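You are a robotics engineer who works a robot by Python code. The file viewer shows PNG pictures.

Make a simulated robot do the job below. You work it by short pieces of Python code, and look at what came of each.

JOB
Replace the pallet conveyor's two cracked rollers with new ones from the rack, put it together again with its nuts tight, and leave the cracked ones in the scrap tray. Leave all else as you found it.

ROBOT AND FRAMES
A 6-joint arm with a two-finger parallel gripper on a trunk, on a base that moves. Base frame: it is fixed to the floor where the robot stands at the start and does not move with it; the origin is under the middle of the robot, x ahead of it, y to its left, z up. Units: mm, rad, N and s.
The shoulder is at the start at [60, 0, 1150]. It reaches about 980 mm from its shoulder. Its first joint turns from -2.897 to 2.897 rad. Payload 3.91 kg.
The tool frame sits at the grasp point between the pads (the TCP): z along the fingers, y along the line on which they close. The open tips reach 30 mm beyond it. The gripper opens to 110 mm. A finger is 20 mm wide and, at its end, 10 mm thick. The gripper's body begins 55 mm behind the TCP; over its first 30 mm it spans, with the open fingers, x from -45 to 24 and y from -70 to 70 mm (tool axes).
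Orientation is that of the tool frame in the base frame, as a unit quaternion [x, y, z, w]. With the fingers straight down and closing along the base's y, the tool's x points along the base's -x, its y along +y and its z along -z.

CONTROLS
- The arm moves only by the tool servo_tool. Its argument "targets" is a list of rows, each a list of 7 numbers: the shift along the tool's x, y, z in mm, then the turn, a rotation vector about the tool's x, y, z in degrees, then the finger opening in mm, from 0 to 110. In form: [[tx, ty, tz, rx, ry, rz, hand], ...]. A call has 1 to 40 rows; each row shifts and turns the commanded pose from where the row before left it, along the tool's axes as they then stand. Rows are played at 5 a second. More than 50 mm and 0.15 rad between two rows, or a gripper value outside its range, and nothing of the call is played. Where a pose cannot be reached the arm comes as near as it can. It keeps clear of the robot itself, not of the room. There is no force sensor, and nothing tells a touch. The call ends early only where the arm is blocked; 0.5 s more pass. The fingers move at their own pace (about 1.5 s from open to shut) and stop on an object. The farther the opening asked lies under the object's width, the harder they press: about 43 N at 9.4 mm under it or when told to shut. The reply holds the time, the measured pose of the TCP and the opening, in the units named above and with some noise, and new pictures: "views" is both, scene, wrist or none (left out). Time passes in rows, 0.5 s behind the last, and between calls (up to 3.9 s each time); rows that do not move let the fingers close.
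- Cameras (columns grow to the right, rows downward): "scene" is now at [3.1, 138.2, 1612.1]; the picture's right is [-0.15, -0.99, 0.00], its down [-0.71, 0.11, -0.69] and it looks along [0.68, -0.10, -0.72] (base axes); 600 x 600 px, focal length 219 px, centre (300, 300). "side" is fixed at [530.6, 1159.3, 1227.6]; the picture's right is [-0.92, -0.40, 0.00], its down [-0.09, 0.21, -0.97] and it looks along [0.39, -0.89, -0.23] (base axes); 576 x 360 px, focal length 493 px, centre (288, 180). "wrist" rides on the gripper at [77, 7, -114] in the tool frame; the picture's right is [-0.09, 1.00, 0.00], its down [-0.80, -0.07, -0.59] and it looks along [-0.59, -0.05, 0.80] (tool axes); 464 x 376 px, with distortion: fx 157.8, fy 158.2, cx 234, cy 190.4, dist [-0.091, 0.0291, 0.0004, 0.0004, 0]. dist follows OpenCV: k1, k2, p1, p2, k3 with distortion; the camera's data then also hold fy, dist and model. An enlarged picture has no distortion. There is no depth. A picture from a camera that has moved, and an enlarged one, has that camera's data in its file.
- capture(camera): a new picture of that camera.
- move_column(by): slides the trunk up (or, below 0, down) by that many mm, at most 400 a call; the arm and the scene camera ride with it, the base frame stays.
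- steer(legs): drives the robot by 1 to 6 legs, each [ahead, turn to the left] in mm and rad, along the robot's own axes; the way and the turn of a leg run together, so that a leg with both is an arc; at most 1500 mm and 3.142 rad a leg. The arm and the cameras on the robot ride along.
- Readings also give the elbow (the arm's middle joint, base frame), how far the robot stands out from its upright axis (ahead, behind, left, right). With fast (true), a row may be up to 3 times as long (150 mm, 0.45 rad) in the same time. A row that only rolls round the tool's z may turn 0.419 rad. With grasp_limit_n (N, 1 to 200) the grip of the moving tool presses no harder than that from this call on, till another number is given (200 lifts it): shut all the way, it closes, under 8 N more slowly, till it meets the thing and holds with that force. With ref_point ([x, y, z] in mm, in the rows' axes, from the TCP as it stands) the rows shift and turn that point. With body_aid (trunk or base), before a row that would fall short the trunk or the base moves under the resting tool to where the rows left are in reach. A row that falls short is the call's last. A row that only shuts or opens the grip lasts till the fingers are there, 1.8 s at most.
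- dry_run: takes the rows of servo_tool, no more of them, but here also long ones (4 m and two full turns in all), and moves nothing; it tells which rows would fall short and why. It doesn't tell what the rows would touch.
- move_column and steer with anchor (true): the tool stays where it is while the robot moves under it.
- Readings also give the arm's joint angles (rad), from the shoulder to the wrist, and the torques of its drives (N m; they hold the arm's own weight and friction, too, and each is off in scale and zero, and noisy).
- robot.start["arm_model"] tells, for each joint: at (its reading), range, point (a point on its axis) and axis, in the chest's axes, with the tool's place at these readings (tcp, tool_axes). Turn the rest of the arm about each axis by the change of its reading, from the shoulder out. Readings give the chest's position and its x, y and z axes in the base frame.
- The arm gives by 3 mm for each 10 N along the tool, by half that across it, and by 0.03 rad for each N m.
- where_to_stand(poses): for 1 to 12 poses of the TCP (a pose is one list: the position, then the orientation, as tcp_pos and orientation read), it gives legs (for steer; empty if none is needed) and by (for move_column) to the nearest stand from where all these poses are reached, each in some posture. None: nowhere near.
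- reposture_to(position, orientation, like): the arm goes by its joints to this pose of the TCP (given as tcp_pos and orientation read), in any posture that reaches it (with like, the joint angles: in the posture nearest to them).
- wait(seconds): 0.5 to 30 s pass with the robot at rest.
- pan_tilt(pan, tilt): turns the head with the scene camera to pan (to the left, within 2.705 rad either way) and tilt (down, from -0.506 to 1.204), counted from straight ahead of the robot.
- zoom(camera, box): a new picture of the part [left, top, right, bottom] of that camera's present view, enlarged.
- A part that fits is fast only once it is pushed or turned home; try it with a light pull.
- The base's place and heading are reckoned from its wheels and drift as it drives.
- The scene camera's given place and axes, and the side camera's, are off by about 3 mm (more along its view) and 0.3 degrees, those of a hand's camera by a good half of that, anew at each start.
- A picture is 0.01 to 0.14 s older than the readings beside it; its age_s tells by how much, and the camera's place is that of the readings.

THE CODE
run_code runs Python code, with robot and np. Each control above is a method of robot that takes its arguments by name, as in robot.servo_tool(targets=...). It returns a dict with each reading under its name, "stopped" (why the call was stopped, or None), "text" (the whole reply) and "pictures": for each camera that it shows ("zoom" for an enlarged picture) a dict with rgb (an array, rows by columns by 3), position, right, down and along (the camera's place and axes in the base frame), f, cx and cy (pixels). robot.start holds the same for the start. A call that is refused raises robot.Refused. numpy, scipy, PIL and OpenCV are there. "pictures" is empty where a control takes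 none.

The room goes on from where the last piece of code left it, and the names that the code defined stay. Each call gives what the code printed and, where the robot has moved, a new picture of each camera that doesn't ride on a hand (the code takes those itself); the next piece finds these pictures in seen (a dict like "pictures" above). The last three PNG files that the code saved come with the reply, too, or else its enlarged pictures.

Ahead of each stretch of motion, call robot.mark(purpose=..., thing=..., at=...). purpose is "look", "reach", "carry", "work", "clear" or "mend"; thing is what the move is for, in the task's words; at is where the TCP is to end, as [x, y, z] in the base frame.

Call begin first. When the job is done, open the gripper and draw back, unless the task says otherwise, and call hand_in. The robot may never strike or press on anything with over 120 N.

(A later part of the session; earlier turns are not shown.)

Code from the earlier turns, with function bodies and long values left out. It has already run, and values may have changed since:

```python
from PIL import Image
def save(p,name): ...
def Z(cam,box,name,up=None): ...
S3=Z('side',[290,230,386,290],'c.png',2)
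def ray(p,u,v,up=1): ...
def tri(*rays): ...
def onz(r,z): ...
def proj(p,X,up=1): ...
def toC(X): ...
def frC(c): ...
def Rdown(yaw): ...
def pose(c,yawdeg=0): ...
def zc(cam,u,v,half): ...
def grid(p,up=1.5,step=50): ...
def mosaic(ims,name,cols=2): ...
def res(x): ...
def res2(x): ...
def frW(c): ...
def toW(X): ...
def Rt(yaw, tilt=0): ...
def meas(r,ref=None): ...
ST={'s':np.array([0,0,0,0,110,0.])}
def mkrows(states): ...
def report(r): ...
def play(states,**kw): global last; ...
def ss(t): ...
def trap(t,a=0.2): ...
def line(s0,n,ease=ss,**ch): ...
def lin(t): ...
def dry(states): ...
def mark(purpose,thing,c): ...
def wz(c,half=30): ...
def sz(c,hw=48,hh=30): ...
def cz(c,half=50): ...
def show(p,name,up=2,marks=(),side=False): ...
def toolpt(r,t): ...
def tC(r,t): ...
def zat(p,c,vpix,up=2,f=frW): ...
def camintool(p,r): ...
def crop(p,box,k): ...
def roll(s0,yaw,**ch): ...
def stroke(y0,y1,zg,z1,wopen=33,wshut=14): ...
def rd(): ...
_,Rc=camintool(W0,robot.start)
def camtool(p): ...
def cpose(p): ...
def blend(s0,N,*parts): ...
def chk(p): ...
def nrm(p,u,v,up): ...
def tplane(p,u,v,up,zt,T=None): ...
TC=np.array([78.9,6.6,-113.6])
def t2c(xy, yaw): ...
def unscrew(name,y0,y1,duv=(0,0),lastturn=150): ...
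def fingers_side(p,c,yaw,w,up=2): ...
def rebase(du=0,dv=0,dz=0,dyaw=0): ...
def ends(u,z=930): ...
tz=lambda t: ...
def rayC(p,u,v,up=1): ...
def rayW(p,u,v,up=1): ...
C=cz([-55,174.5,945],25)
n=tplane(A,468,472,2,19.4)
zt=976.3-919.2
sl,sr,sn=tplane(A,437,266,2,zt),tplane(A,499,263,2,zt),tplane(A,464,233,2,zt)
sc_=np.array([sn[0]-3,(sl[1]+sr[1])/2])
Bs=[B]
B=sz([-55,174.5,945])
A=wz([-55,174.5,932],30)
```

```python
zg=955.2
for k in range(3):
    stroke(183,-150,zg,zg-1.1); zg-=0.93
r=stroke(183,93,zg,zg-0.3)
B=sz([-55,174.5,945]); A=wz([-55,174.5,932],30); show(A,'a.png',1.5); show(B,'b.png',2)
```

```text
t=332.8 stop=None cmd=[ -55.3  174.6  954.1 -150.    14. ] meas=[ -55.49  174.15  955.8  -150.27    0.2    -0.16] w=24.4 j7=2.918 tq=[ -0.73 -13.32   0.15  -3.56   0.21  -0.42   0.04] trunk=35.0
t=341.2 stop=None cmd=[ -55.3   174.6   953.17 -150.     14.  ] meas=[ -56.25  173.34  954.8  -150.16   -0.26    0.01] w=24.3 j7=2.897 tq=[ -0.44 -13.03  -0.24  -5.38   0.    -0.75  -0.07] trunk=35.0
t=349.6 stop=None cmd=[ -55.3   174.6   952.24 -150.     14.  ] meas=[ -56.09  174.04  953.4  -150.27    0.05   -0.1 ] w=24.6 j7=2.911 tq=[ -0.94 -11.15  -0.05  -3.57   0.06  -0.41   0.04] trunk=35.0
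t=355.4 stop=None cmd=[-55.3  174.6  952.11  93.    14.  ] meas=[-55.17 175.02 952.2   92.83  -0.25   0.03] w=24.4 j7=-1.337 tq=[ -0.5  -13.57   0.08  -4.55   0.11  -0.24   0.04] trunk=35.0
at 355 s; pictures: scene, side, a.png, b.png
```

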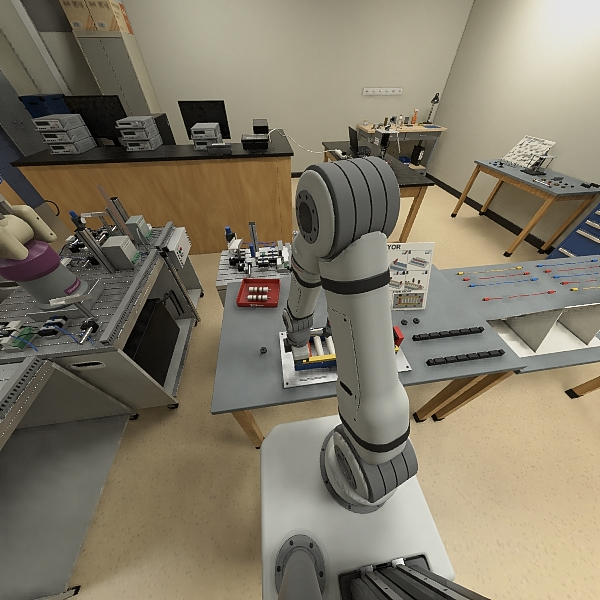

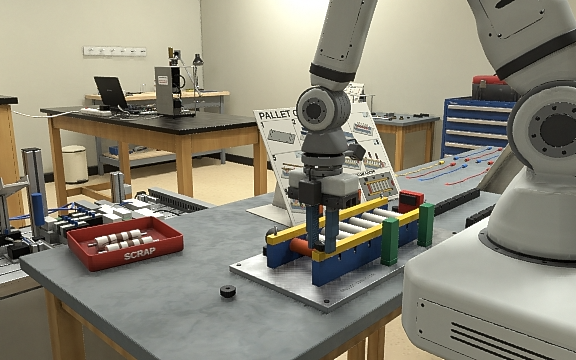

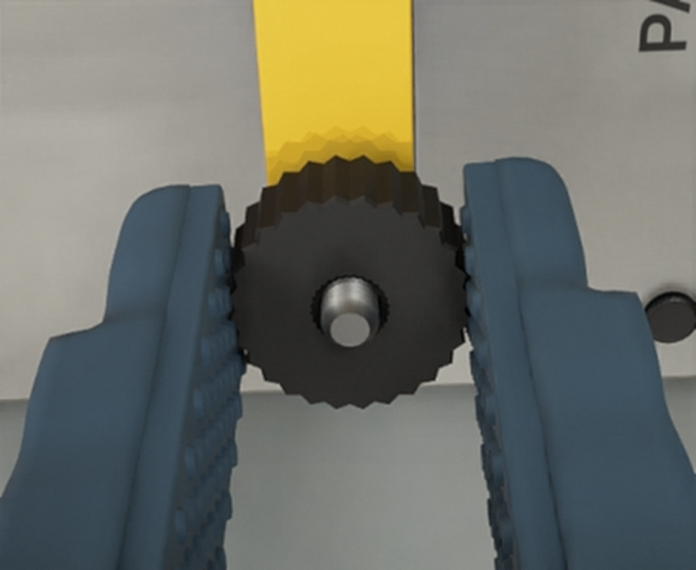

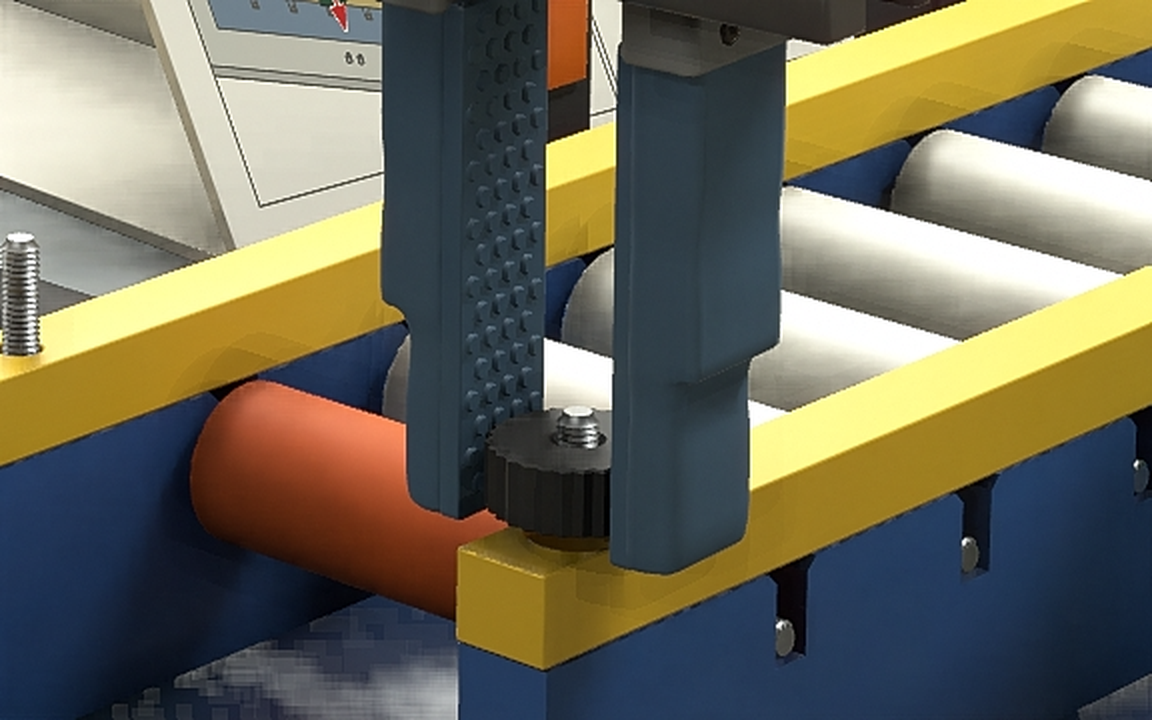

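```python
ims=[grid(A,1)]
for k in range(6):
    r=play(line(ST['s'],2,ease=lin,yaw=ST['s'][3]-20))
    A=wz([-55,174.5,932],30); ims.append(grid(A,1))
    if abs(r['joint torques'][6])>0.35: break
mosaic(ims[-4:],'a.png')
B=sz([-55,174.5,945]); show(B,'b.png',2)
```

```text
t=356.2 stop=None cmd=[-55.3  174.6  952.11  73.    14.  ] meas=[-55.04 174.96 952.1   73.3   -0.17   0.16] w=24.4 j7=-1.0 tq=[  0.09 -13.6   -0.12  -4.1    0.06   0.04   0.12] trunk=35.0
t=357.0 stop=None cmd=[-55.3  174.6  952.11  53.    14.  ] meas=[-54.95 174.99 952.1   53.57  -0.23   0.11] w=24.4 j7=-0.66 tq=[ -0.98 -13.99   0.11  -4.24   0.28  -0.17   0.13] trunk=35.0
t=357.7 stop=None cmd=[-55.3  174.6  952.11  33.    14.  ] meas=[-55.27 175.3  951.9   33.54   0.1    0.05] w=24.5 j7=-0.298 tq=[ -0.22 -12.91   0.07  -1.82   0.44   0.47   0.48] trunk=35.0
a.png tile 464 380
at 358 s; pictures: scene, side, a.png, b.png
```

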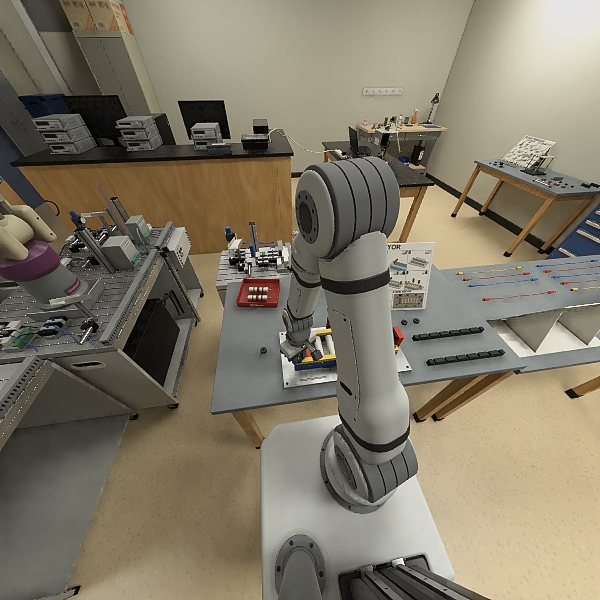

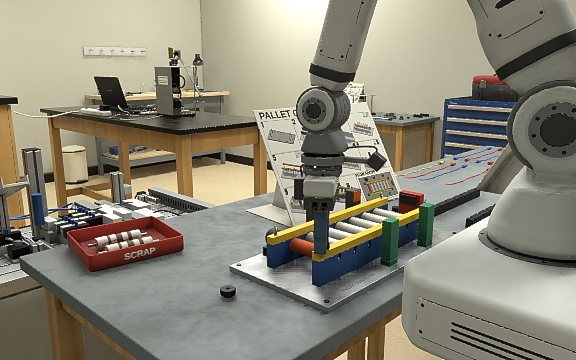

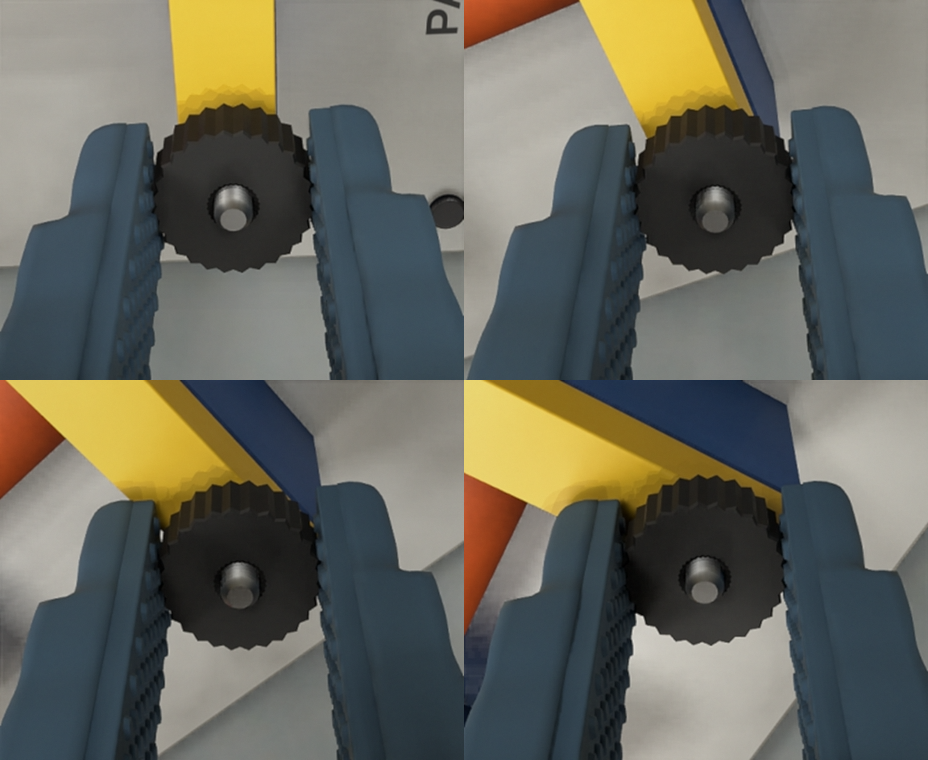

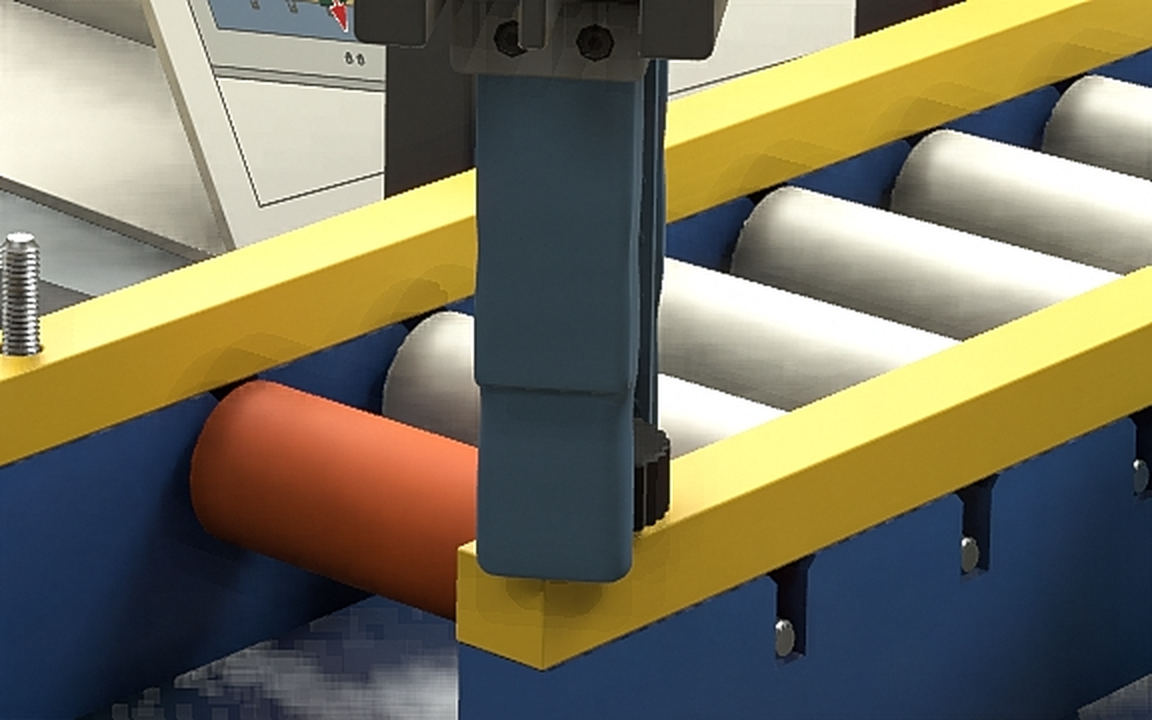

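```python
from scipy.ndimage import map_coordinates
def tproj(p,t):
    d=(np.atleast_2d(t)-TC)@Rc; return np.c_[p['cx']+p['f']*d[:,0]/d[:,2],p['cy']+p['f']*d[:,1]/d[:,2]]
def rimprofile(g,cx,cy,a0=35,a1=145):
    # radius of the dark nut's outline vs angle, lower half of the picture
    th=np.radians(np.arange(a0,a1,0.5)); rr=np.arange(60,100,0.25); out=[]
    for t in th:
        v=map_coordinates(g,[cy+rr*np.sin(t),cx+rr*np.cos(t)],order=1); out.append(rr[np.argmax(np.gradient(v))])
    return np.degrees(th),np.array(out)
import matplotlib; matplotlib.use('Agg')
```

```text
Traceback (most recent call last):
  File "code72", line 11, in <module>
    import matplotlib; matplotlib.use('Agg')
    ^^^^^^^^^^^^^^^^^
ModuleNotFoundError: No module named 'matplotlib'
at 358 s; pictures: none, as the robot has not moved
```

```python
cs=[(232,205),(251,206),(240,202),(238,199)]
out=[]
for im,(x,y) in zip(ims,cs):
    c=im.crop((x-95,y-115,x+95,y+80)).resize((665,682),Image.BICUBIC); out.append(c.point(lambda v:min(255,int(255*(v/255)**0.6))))
mosaic(out,'a.png')
```

```text
a.png tile 665 682
at 358 s; pictures: a.png
```

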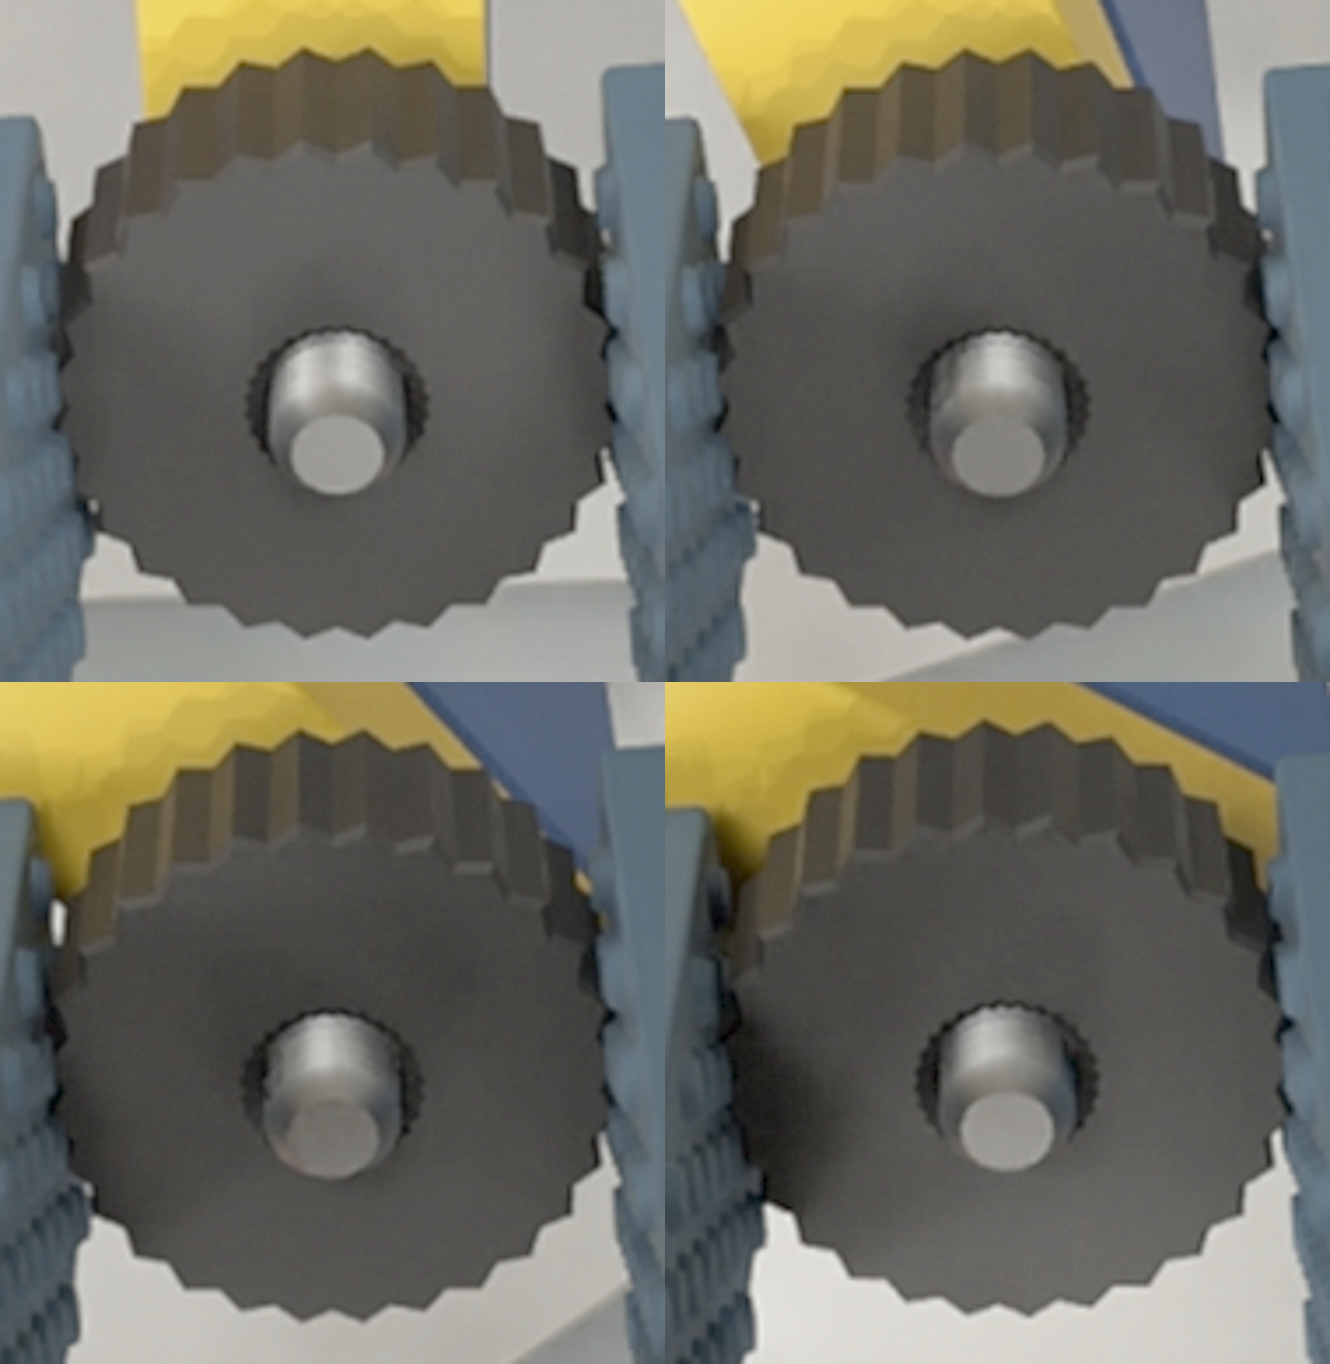

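```python
def knurl(p,z=19.3,k=3.5):
    x,y=tproj(p,[0.3,0.1,z])[0]; c=Image.fromarray(p['rgb']).crop((int(x)-100,int(y)-115,int(x)+100,int(y)+85)).resize((int(200*k),int(200*k)),Image.BICUBIC)
    return c.point(lambda v:min(255,int(255*(v/255)**0.6)))
k0=knurl(A)
r=play(line(ST['s'],2,ease=lin,yaw=ST['s'][3]-8))
A=wz([-55,174.5,932],30); k1=knurl(A); mosaic([k0,k1],'a.png')
```

```text
t=358.5 stop=None cmd=[-55.3  174.6  952.11  25.    14.  ] meas=[-55.24 175.21 951.8   25.71   0.3   -0.12] w=24.5 j7=-0.161 tq=[  0.99 -13.     0.23  -2.85   0.46   0.02   0.41] trunk=35.0
a.png tile 700 700
at 358 s; pictures: scene, side, a.png
```

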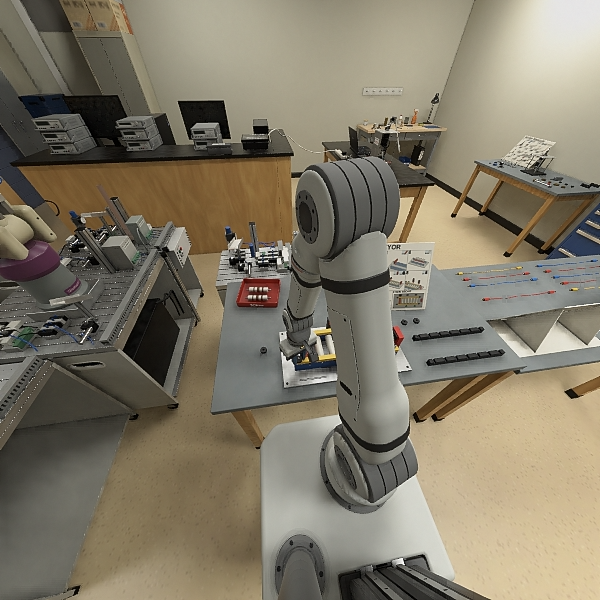

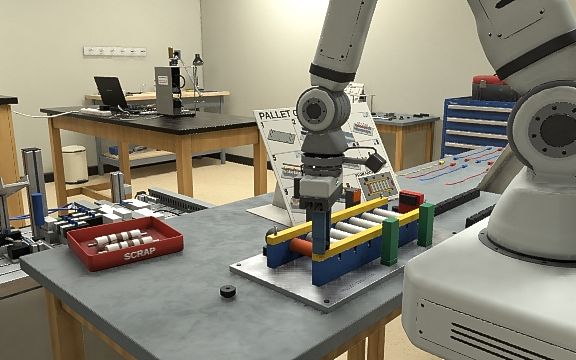

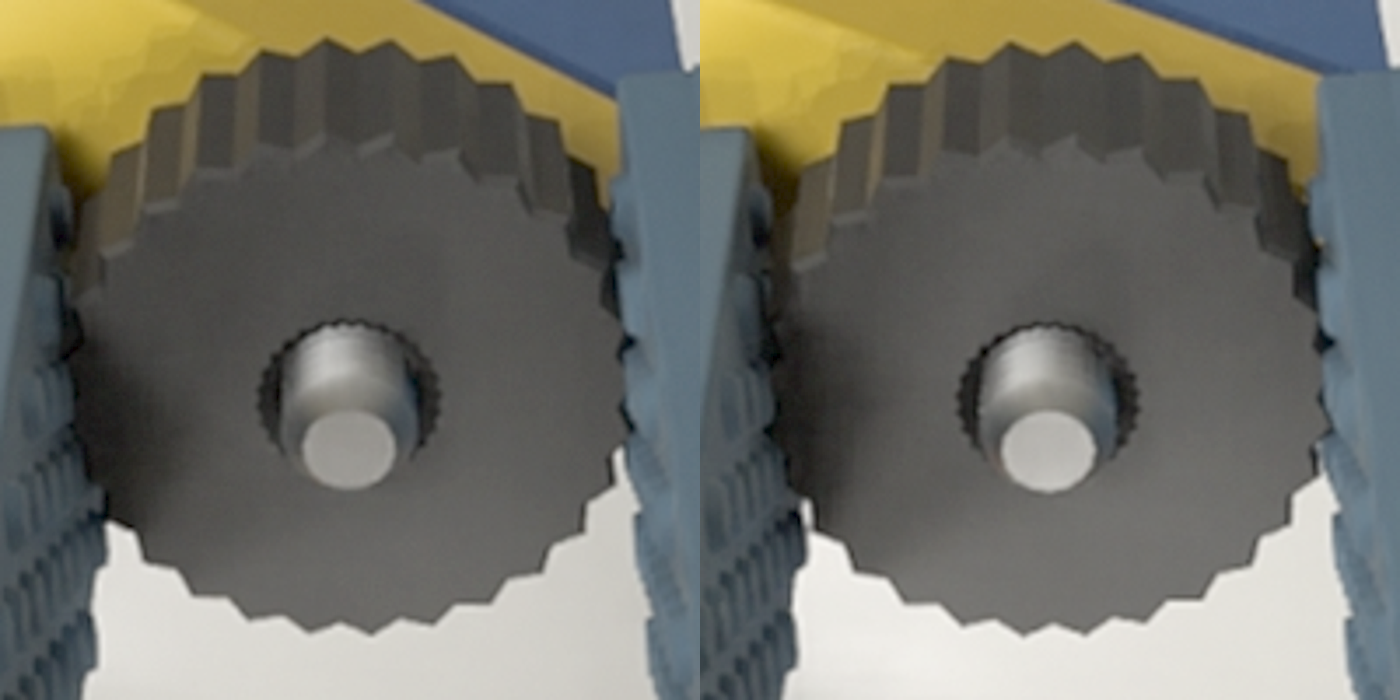

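```python
ks=[k1]
for k in range(2):
    r=play(line(ST['s'],2,ease=lin,yaw=ST['s'][3]-9))
    A=wz([-55,174.5,932],30); ks.append(knurl(A))
mosaic([k.resize((500,500)) for k in ks],'a.png',3)
```

```text
t=359.2 stop=None cmd=[-55.3  174.6  952.11  16.    14.  ] meas=[-54.18 174.64 951.8   16.54   0.25  -0.04] w=24.7 j7=0.009 tq=[ -0.56 -11.81   0.08  -1.55   0.54   0.36   0.44] trunk=35.0
t=359.9 stop=None cmd=[-55.3  174.6  952.11   7.    14.  ] meas=[-54.55 174.5  951.8    7.58   0.03  -0.11] w=24.8 j7=0.155 tq=[  0.45 -14.22   0.19  -3.76   0.32  -0.18   0.35] trunk=35.0
a.png tile 500 500
at 360 s; pictures: scene, side, a.png
```

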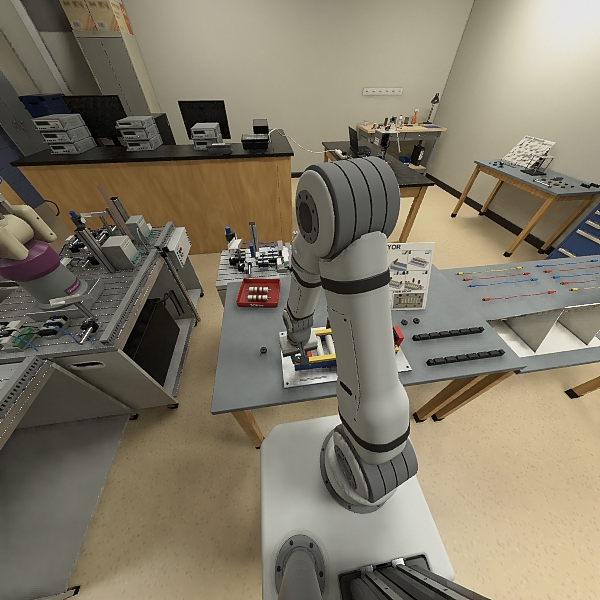

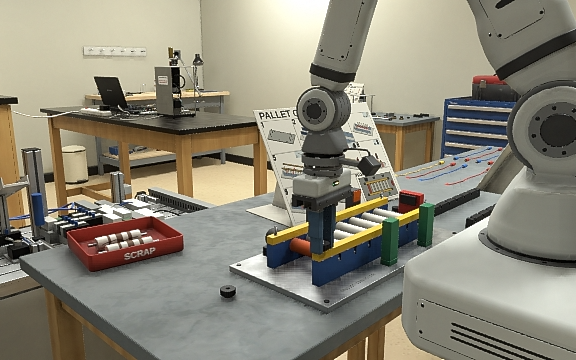

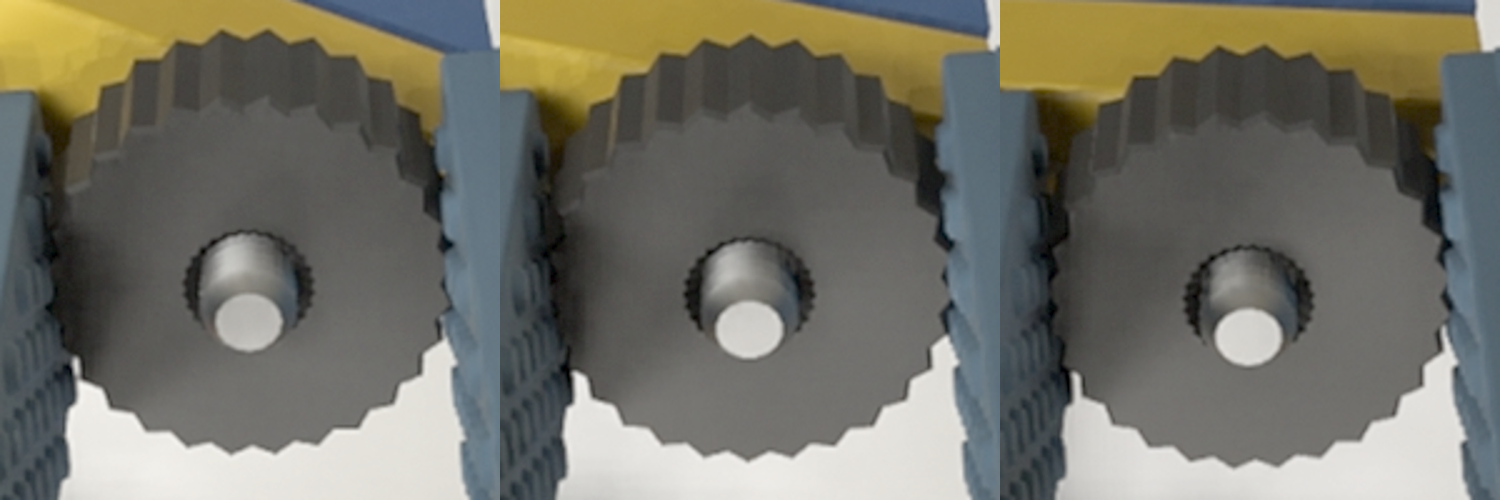

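```python
Bk0=sz([-55,174.5,930],24,15)
p=line(ST['s'],1,w=0); p+=line(p[-1],3,ease=lin,yaw=ST['s'][3]-22)
r=play(p)
A=wz([-55,174.5,932],30); mosaic([ks[-1],knurl(A)],'a.png')
Bk1=sz([-55,174.5,930],24,15); mosaic([grid(Bk0,1.2),grid(Bk1,1.2)],'b.png')
```

```text
t=361.1 stop=None cmd=[-55.3  174.6  952.11 -15.     0.  ] meas=[-55.95 174.52 952.1  -14.59  -0.1   -0.35] w=24.6 j7=0.553 tq=[ -0.78 -14.62   0.13  -4.62   0.54  -0.26   0.26] trunk=35.0
a.png tile 700 700
b.png tile 691 432
at 361 s; pictures: scene, side, a.png, b.png
```

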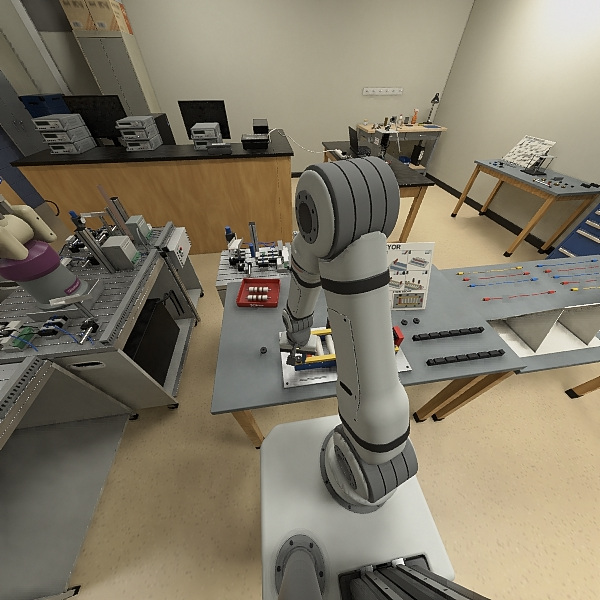

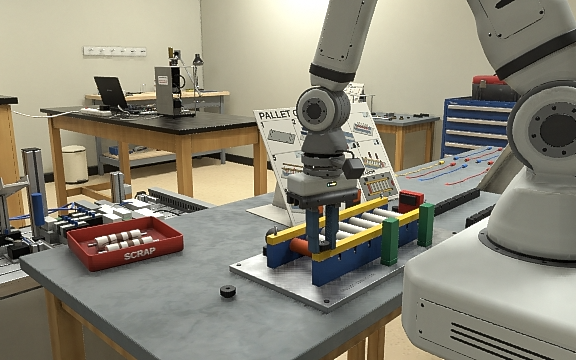

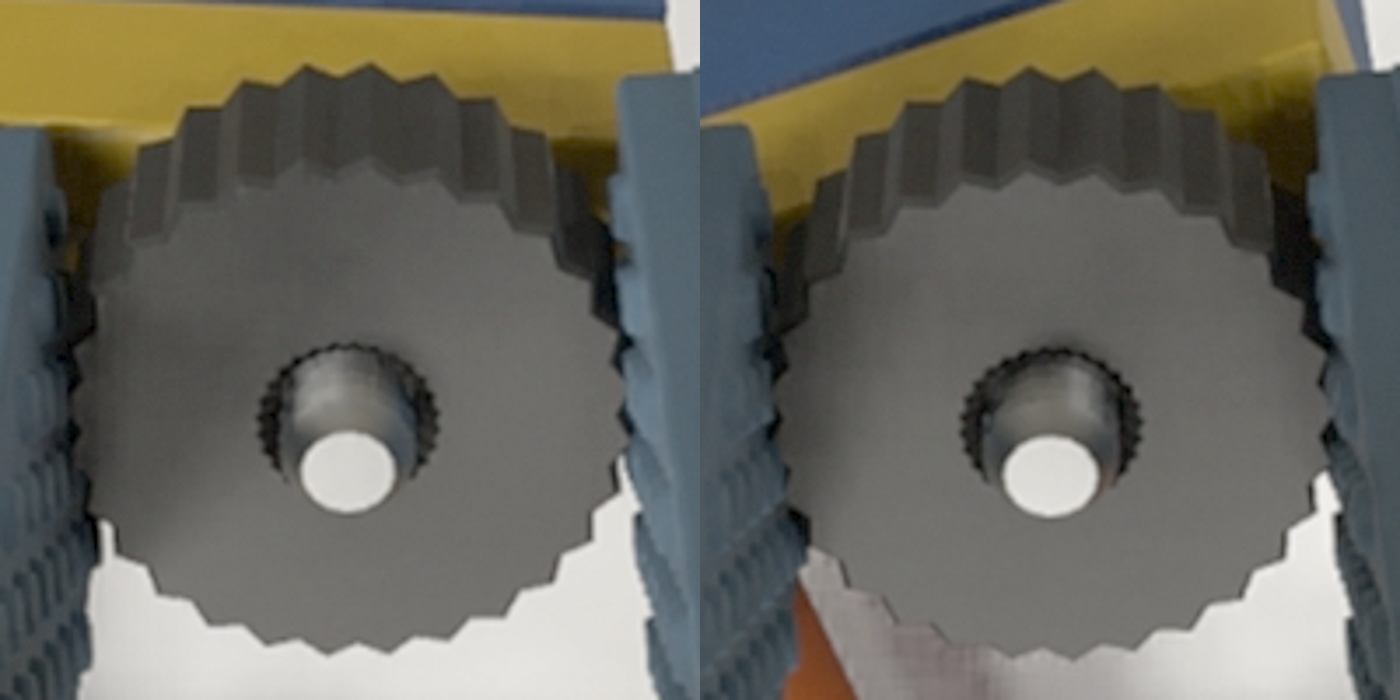

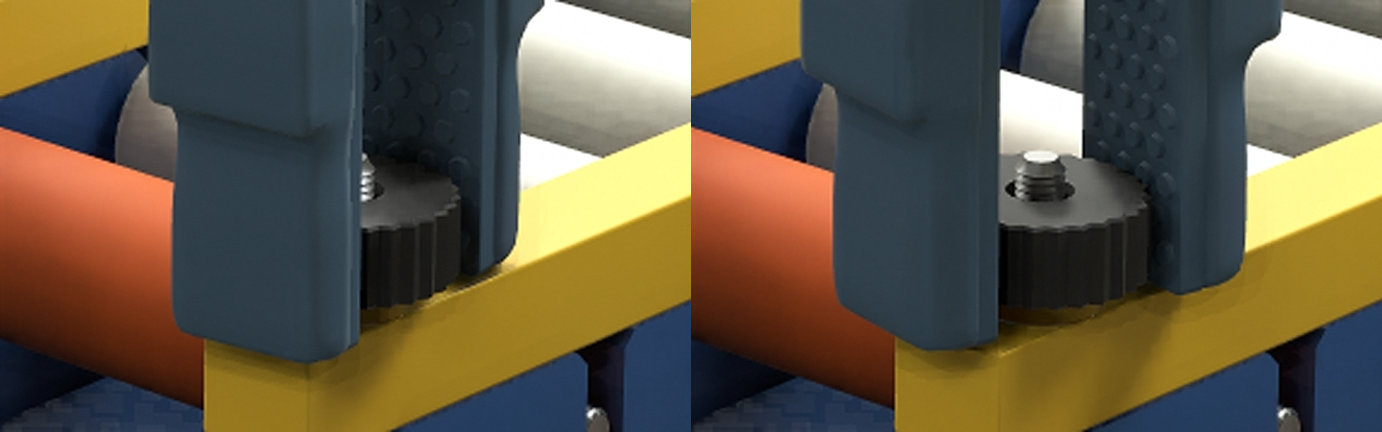

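```python
mark('reach','far-left nut',[40,301,883.5])
p=line(ST['s'],1,w=38)
p+=blend(p[-1],17,('z',990,0,4),('u',40,3,12),('v',301,3,12),('yaw',90,2,17,lambda t:trap(t,0.15)),('w',40,7,14),('z',905,9,17))
chk(p); r=play(p)
A=wz([40,301,866],38); show(A,'a.png',2)
B=sz([40,301,872]); show(B,'b.png',2)
for tt,q in fingers_side(B,[40,301,905],90,40): print(tt,q)
S1n=robot.zoom(camera='side',box=[290,230,386,290])['pictures']['zoom']
mosaic([crop(x,(130,45,260,150),5) for x in (S3,S1n)],'c.png')
```

```text
rows 18 max step 26.3 max roll 8.2
t=365.7 stop=None cmd=[ 40. 301. 905.  90.  40.] meas=[ 40.19 301.62 904.9   90.21  -0.09   0.07] w=39.6 j7=-1.093 tq=[  0.16 -20.53  -0.03  -4.5   -0.18   0.03   0.02] trunk=35.0
(10, 20.0, 30) [724.41 360.98]
(-10, 20.0, 30) [611.88 407.05]
(10, 30.0, 30) [772.42 382.99]
(-10, 30.0, 30) [659.78 429.84]
(10, -20.0, 30) [540.07 276.47]
(-10, -20.0, 30) [428.09 319.61]
(10, -30.0, 30) [495.82 256.18]
(-10, -30.0, 30) [384.01 298.63]
c.png tile 650 525
at 366 s; pictures: scene, side, a.png, b.png, c.png
```

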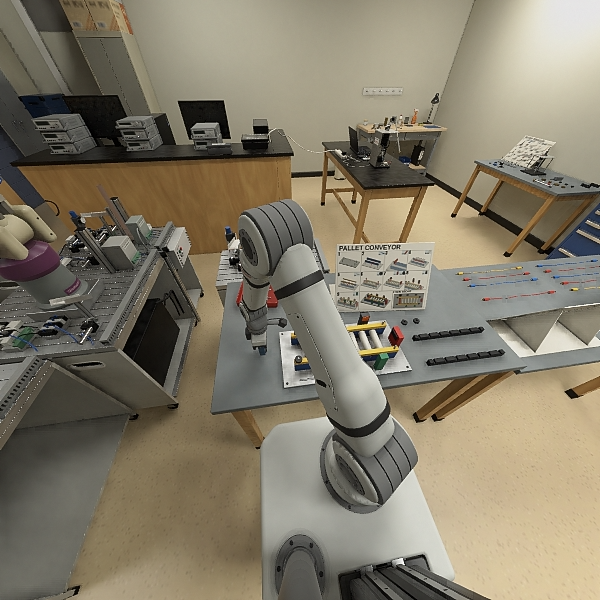

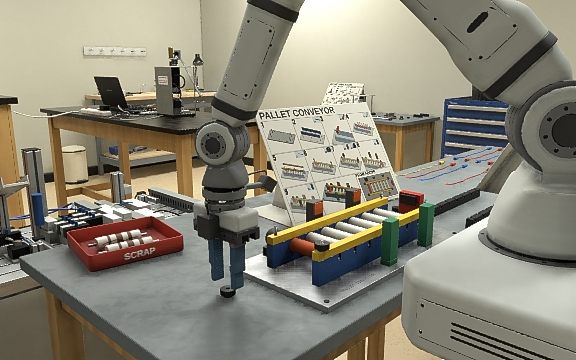

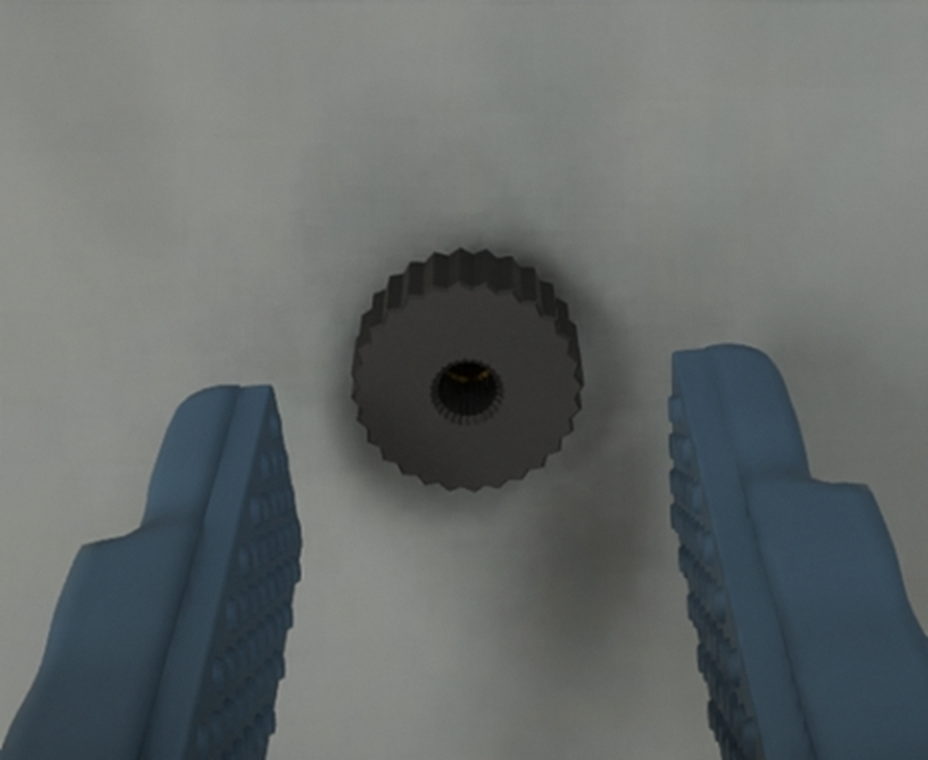

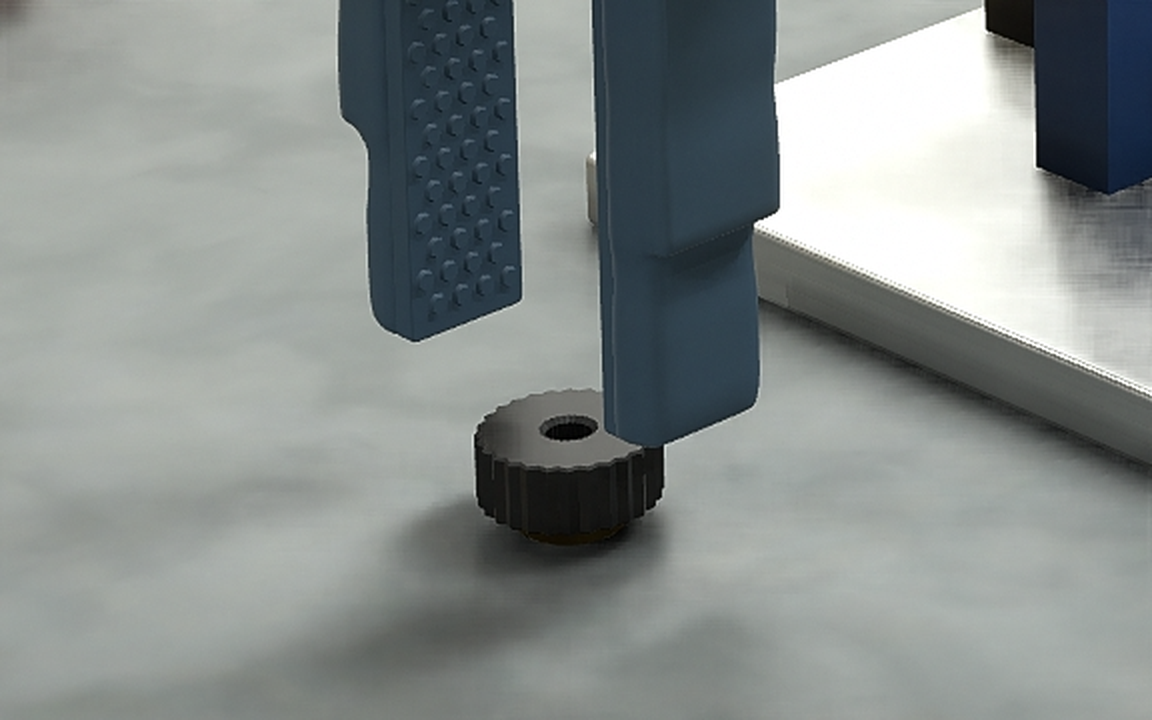

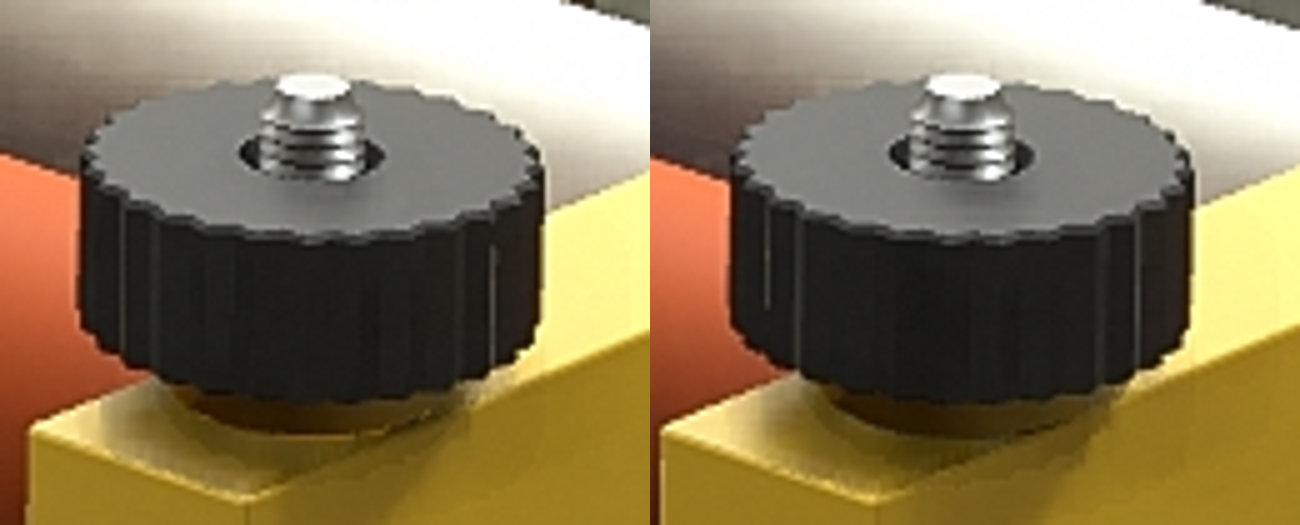

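```python
t=tplane(A,467,391,2,904.2-864); d=t2c(t,90); print(t,d); assert np.linalg.norm(d)<3
s=ST['s']; p=line(s,5,u=s[0]+d[0],v=s[1]+d[1],z=883.8,w=35); p+=line(p[-1],1,w=14)
r=play(p); assert 23<r['gripper_width']<26
mark('carry','far-left nut',[55,174.5,956])
pc=blend(ST['s'],18,('z',992,0,8),('u',55,5,15),('v',174.5,5,15),('yaw',180,1,16,lambda t:trap(t,0.2)),('z',976,13,18))
chk(pc); r=play(pc)
A=wz([55,174.5,948],30); show(A,'a.png',2)
B=sz([55,174.5,945]); show(B,'b.png',2)
print(proj(B,frW([55.2,174.9,937.3]),2),proj(B,frW([55.2,174.9,957]),2))
```

```text
[ 2.26 -1.04 40.2 ] [ 1.04 -2.26]
t=367.7 stop=None cmd=[ 41.04 298.74 883.8   90.    14.  ] meas=[ 40.99 300.64 882.4   90.37   0.32   0.06] w=24.7 j7=-1.084 tq=[  0.54 -19.34  -0.21  -4.47   0.01  -0.12   0.01] trunk=35.0
rows 18 max step 19.9 max roll 7.5
t=371.6 stop=None cmd=[ 55.  174.5 976.  180.   14. ] meas=[ 54.11 174.22 976.5  179.93  -0.09  -0.13] w=24.7 j7=-2.927 tq=[  0.96 -18.31   0.    -5.93   0.06  -0.04  -0.03] trunk=35.0
[573.49 408.11] [572.75 284.92]
at 372 s; pictures: scene, side, a.png, b.png
```

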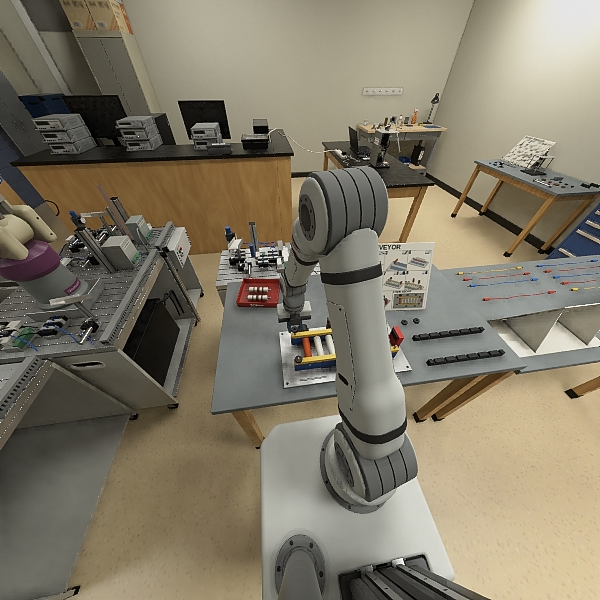

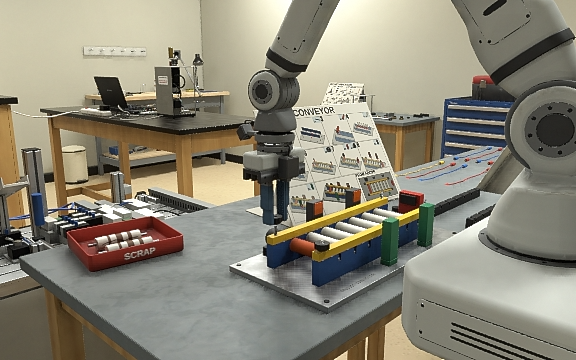

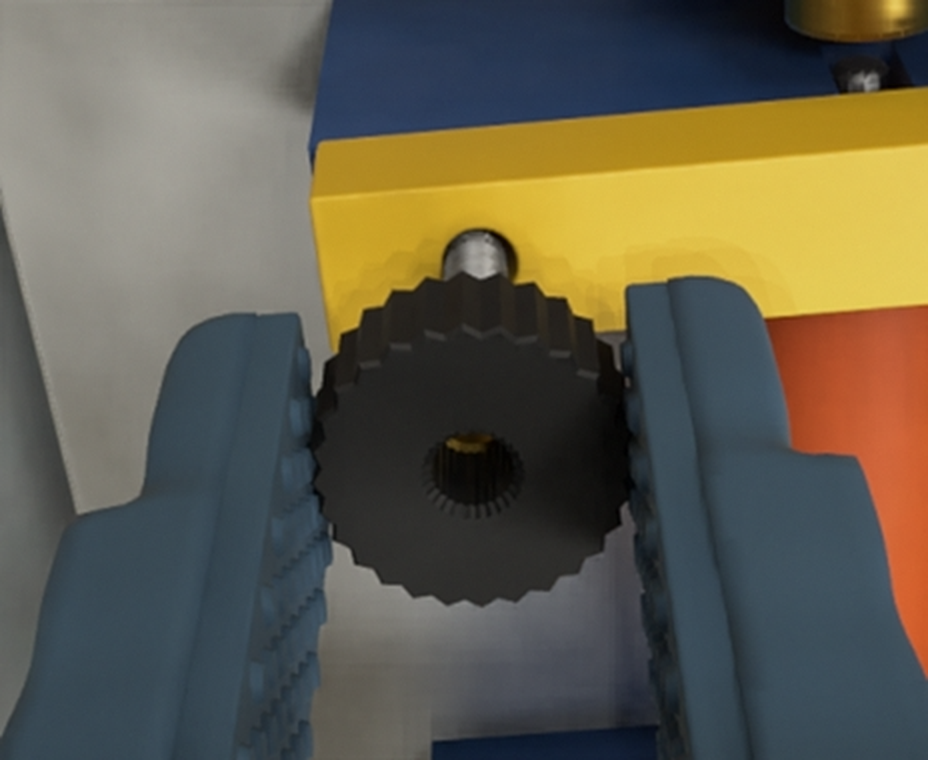

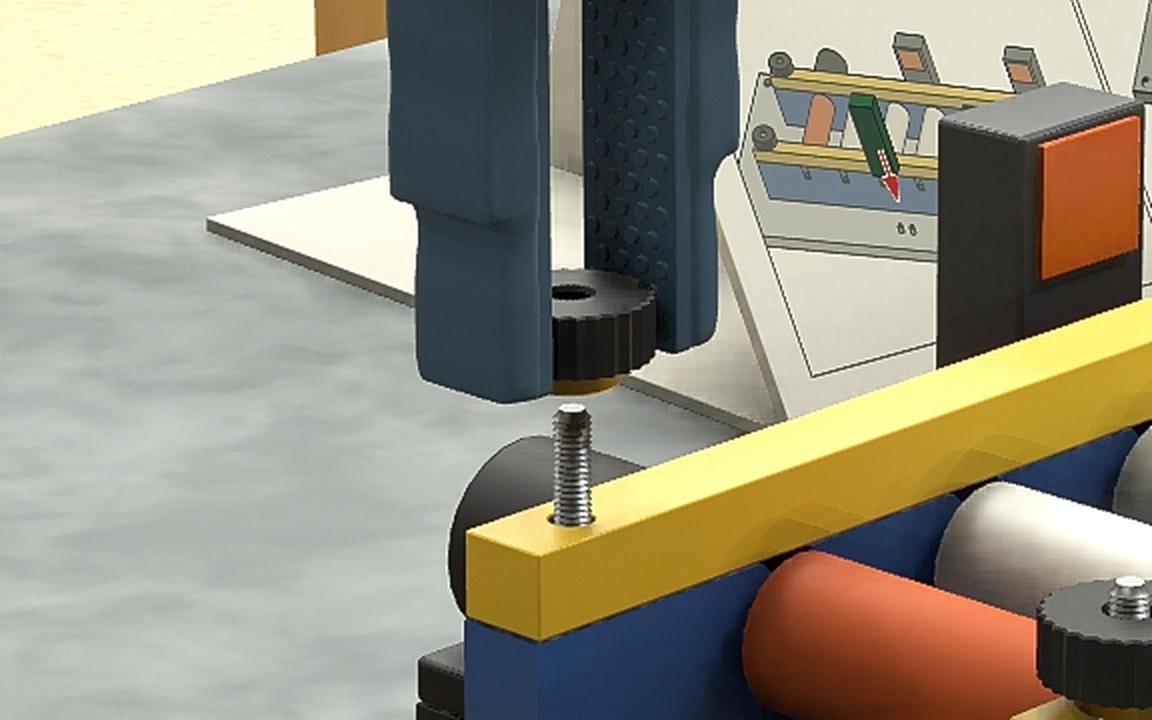

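```python
def studoff(A,hole,l,r_,near,ztcp,yaw,zn=19.3):
    n=tplane(A,*hole,2,zn); zt=ztcp-919.2
    sl,sr,sn=[tplane(A,*q,2,zt) for q in (l,r_,near)]
    sc_=np.array([sn[0]-3,(sl[1]+sr[1])/2]); d=t2c(sc_-n[:2],yaw); print('nut',n,'stud',sc_,'shift',d); return d
d=studoff(A,(473,473),(445,266),(510,263),(477,231),975.3,180); assert np.linalg.norm(d)<2
s=ST['s']; p=blend(s,6,('u',s[0]+d[0],0,2),('v',s[1]+d[1],0,2),('z',954.8,0,6))
r=play(p); Bs=[sz([55,174.5,945])]
assert meas(r)[2]<961
mark('work','far-left nut',[55,174.5,952.5])
r=play(roll(ST['s'],-154))
Bs.append(sz([55,174.5,945])); A=wz([55,174.5,932],30); show(A,'a.png',1.5)
mosaic([crop(b,(235,170,345,290),4) for b in Bs],'c.png',2)
```

```text
nut [ 0.17  0.17 19.3 ] stud [0.87 0.73] shift [ 0.7  -0.56]
t=372.9 stop=None cmd=[ 55.7  173.94 954.8  180.    14.  ] meas=[ 53.44 173.44 957.6  179.82  -0.21  -0.15] w=24.7 j7=-2.923 tq=[ -1.24 -13.81   0.55  -4.58   0.1   -0.73   0.09] trunk=35.0
t=376.5 stop=None cmd=[  55.7   173.94  954.8  -154.     14.  ] meas=[  53.7   174.18  957.2  -153.49    0.21    0.09] w=24.7 j7=2.889 tq=[  0.24 -15.35  -0.13  -4.42   0.12  -0.17   0.08] trunk=35.0
c.png tile 440 480
at 377 s; pictures: scene, side, a.png, c.png
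```

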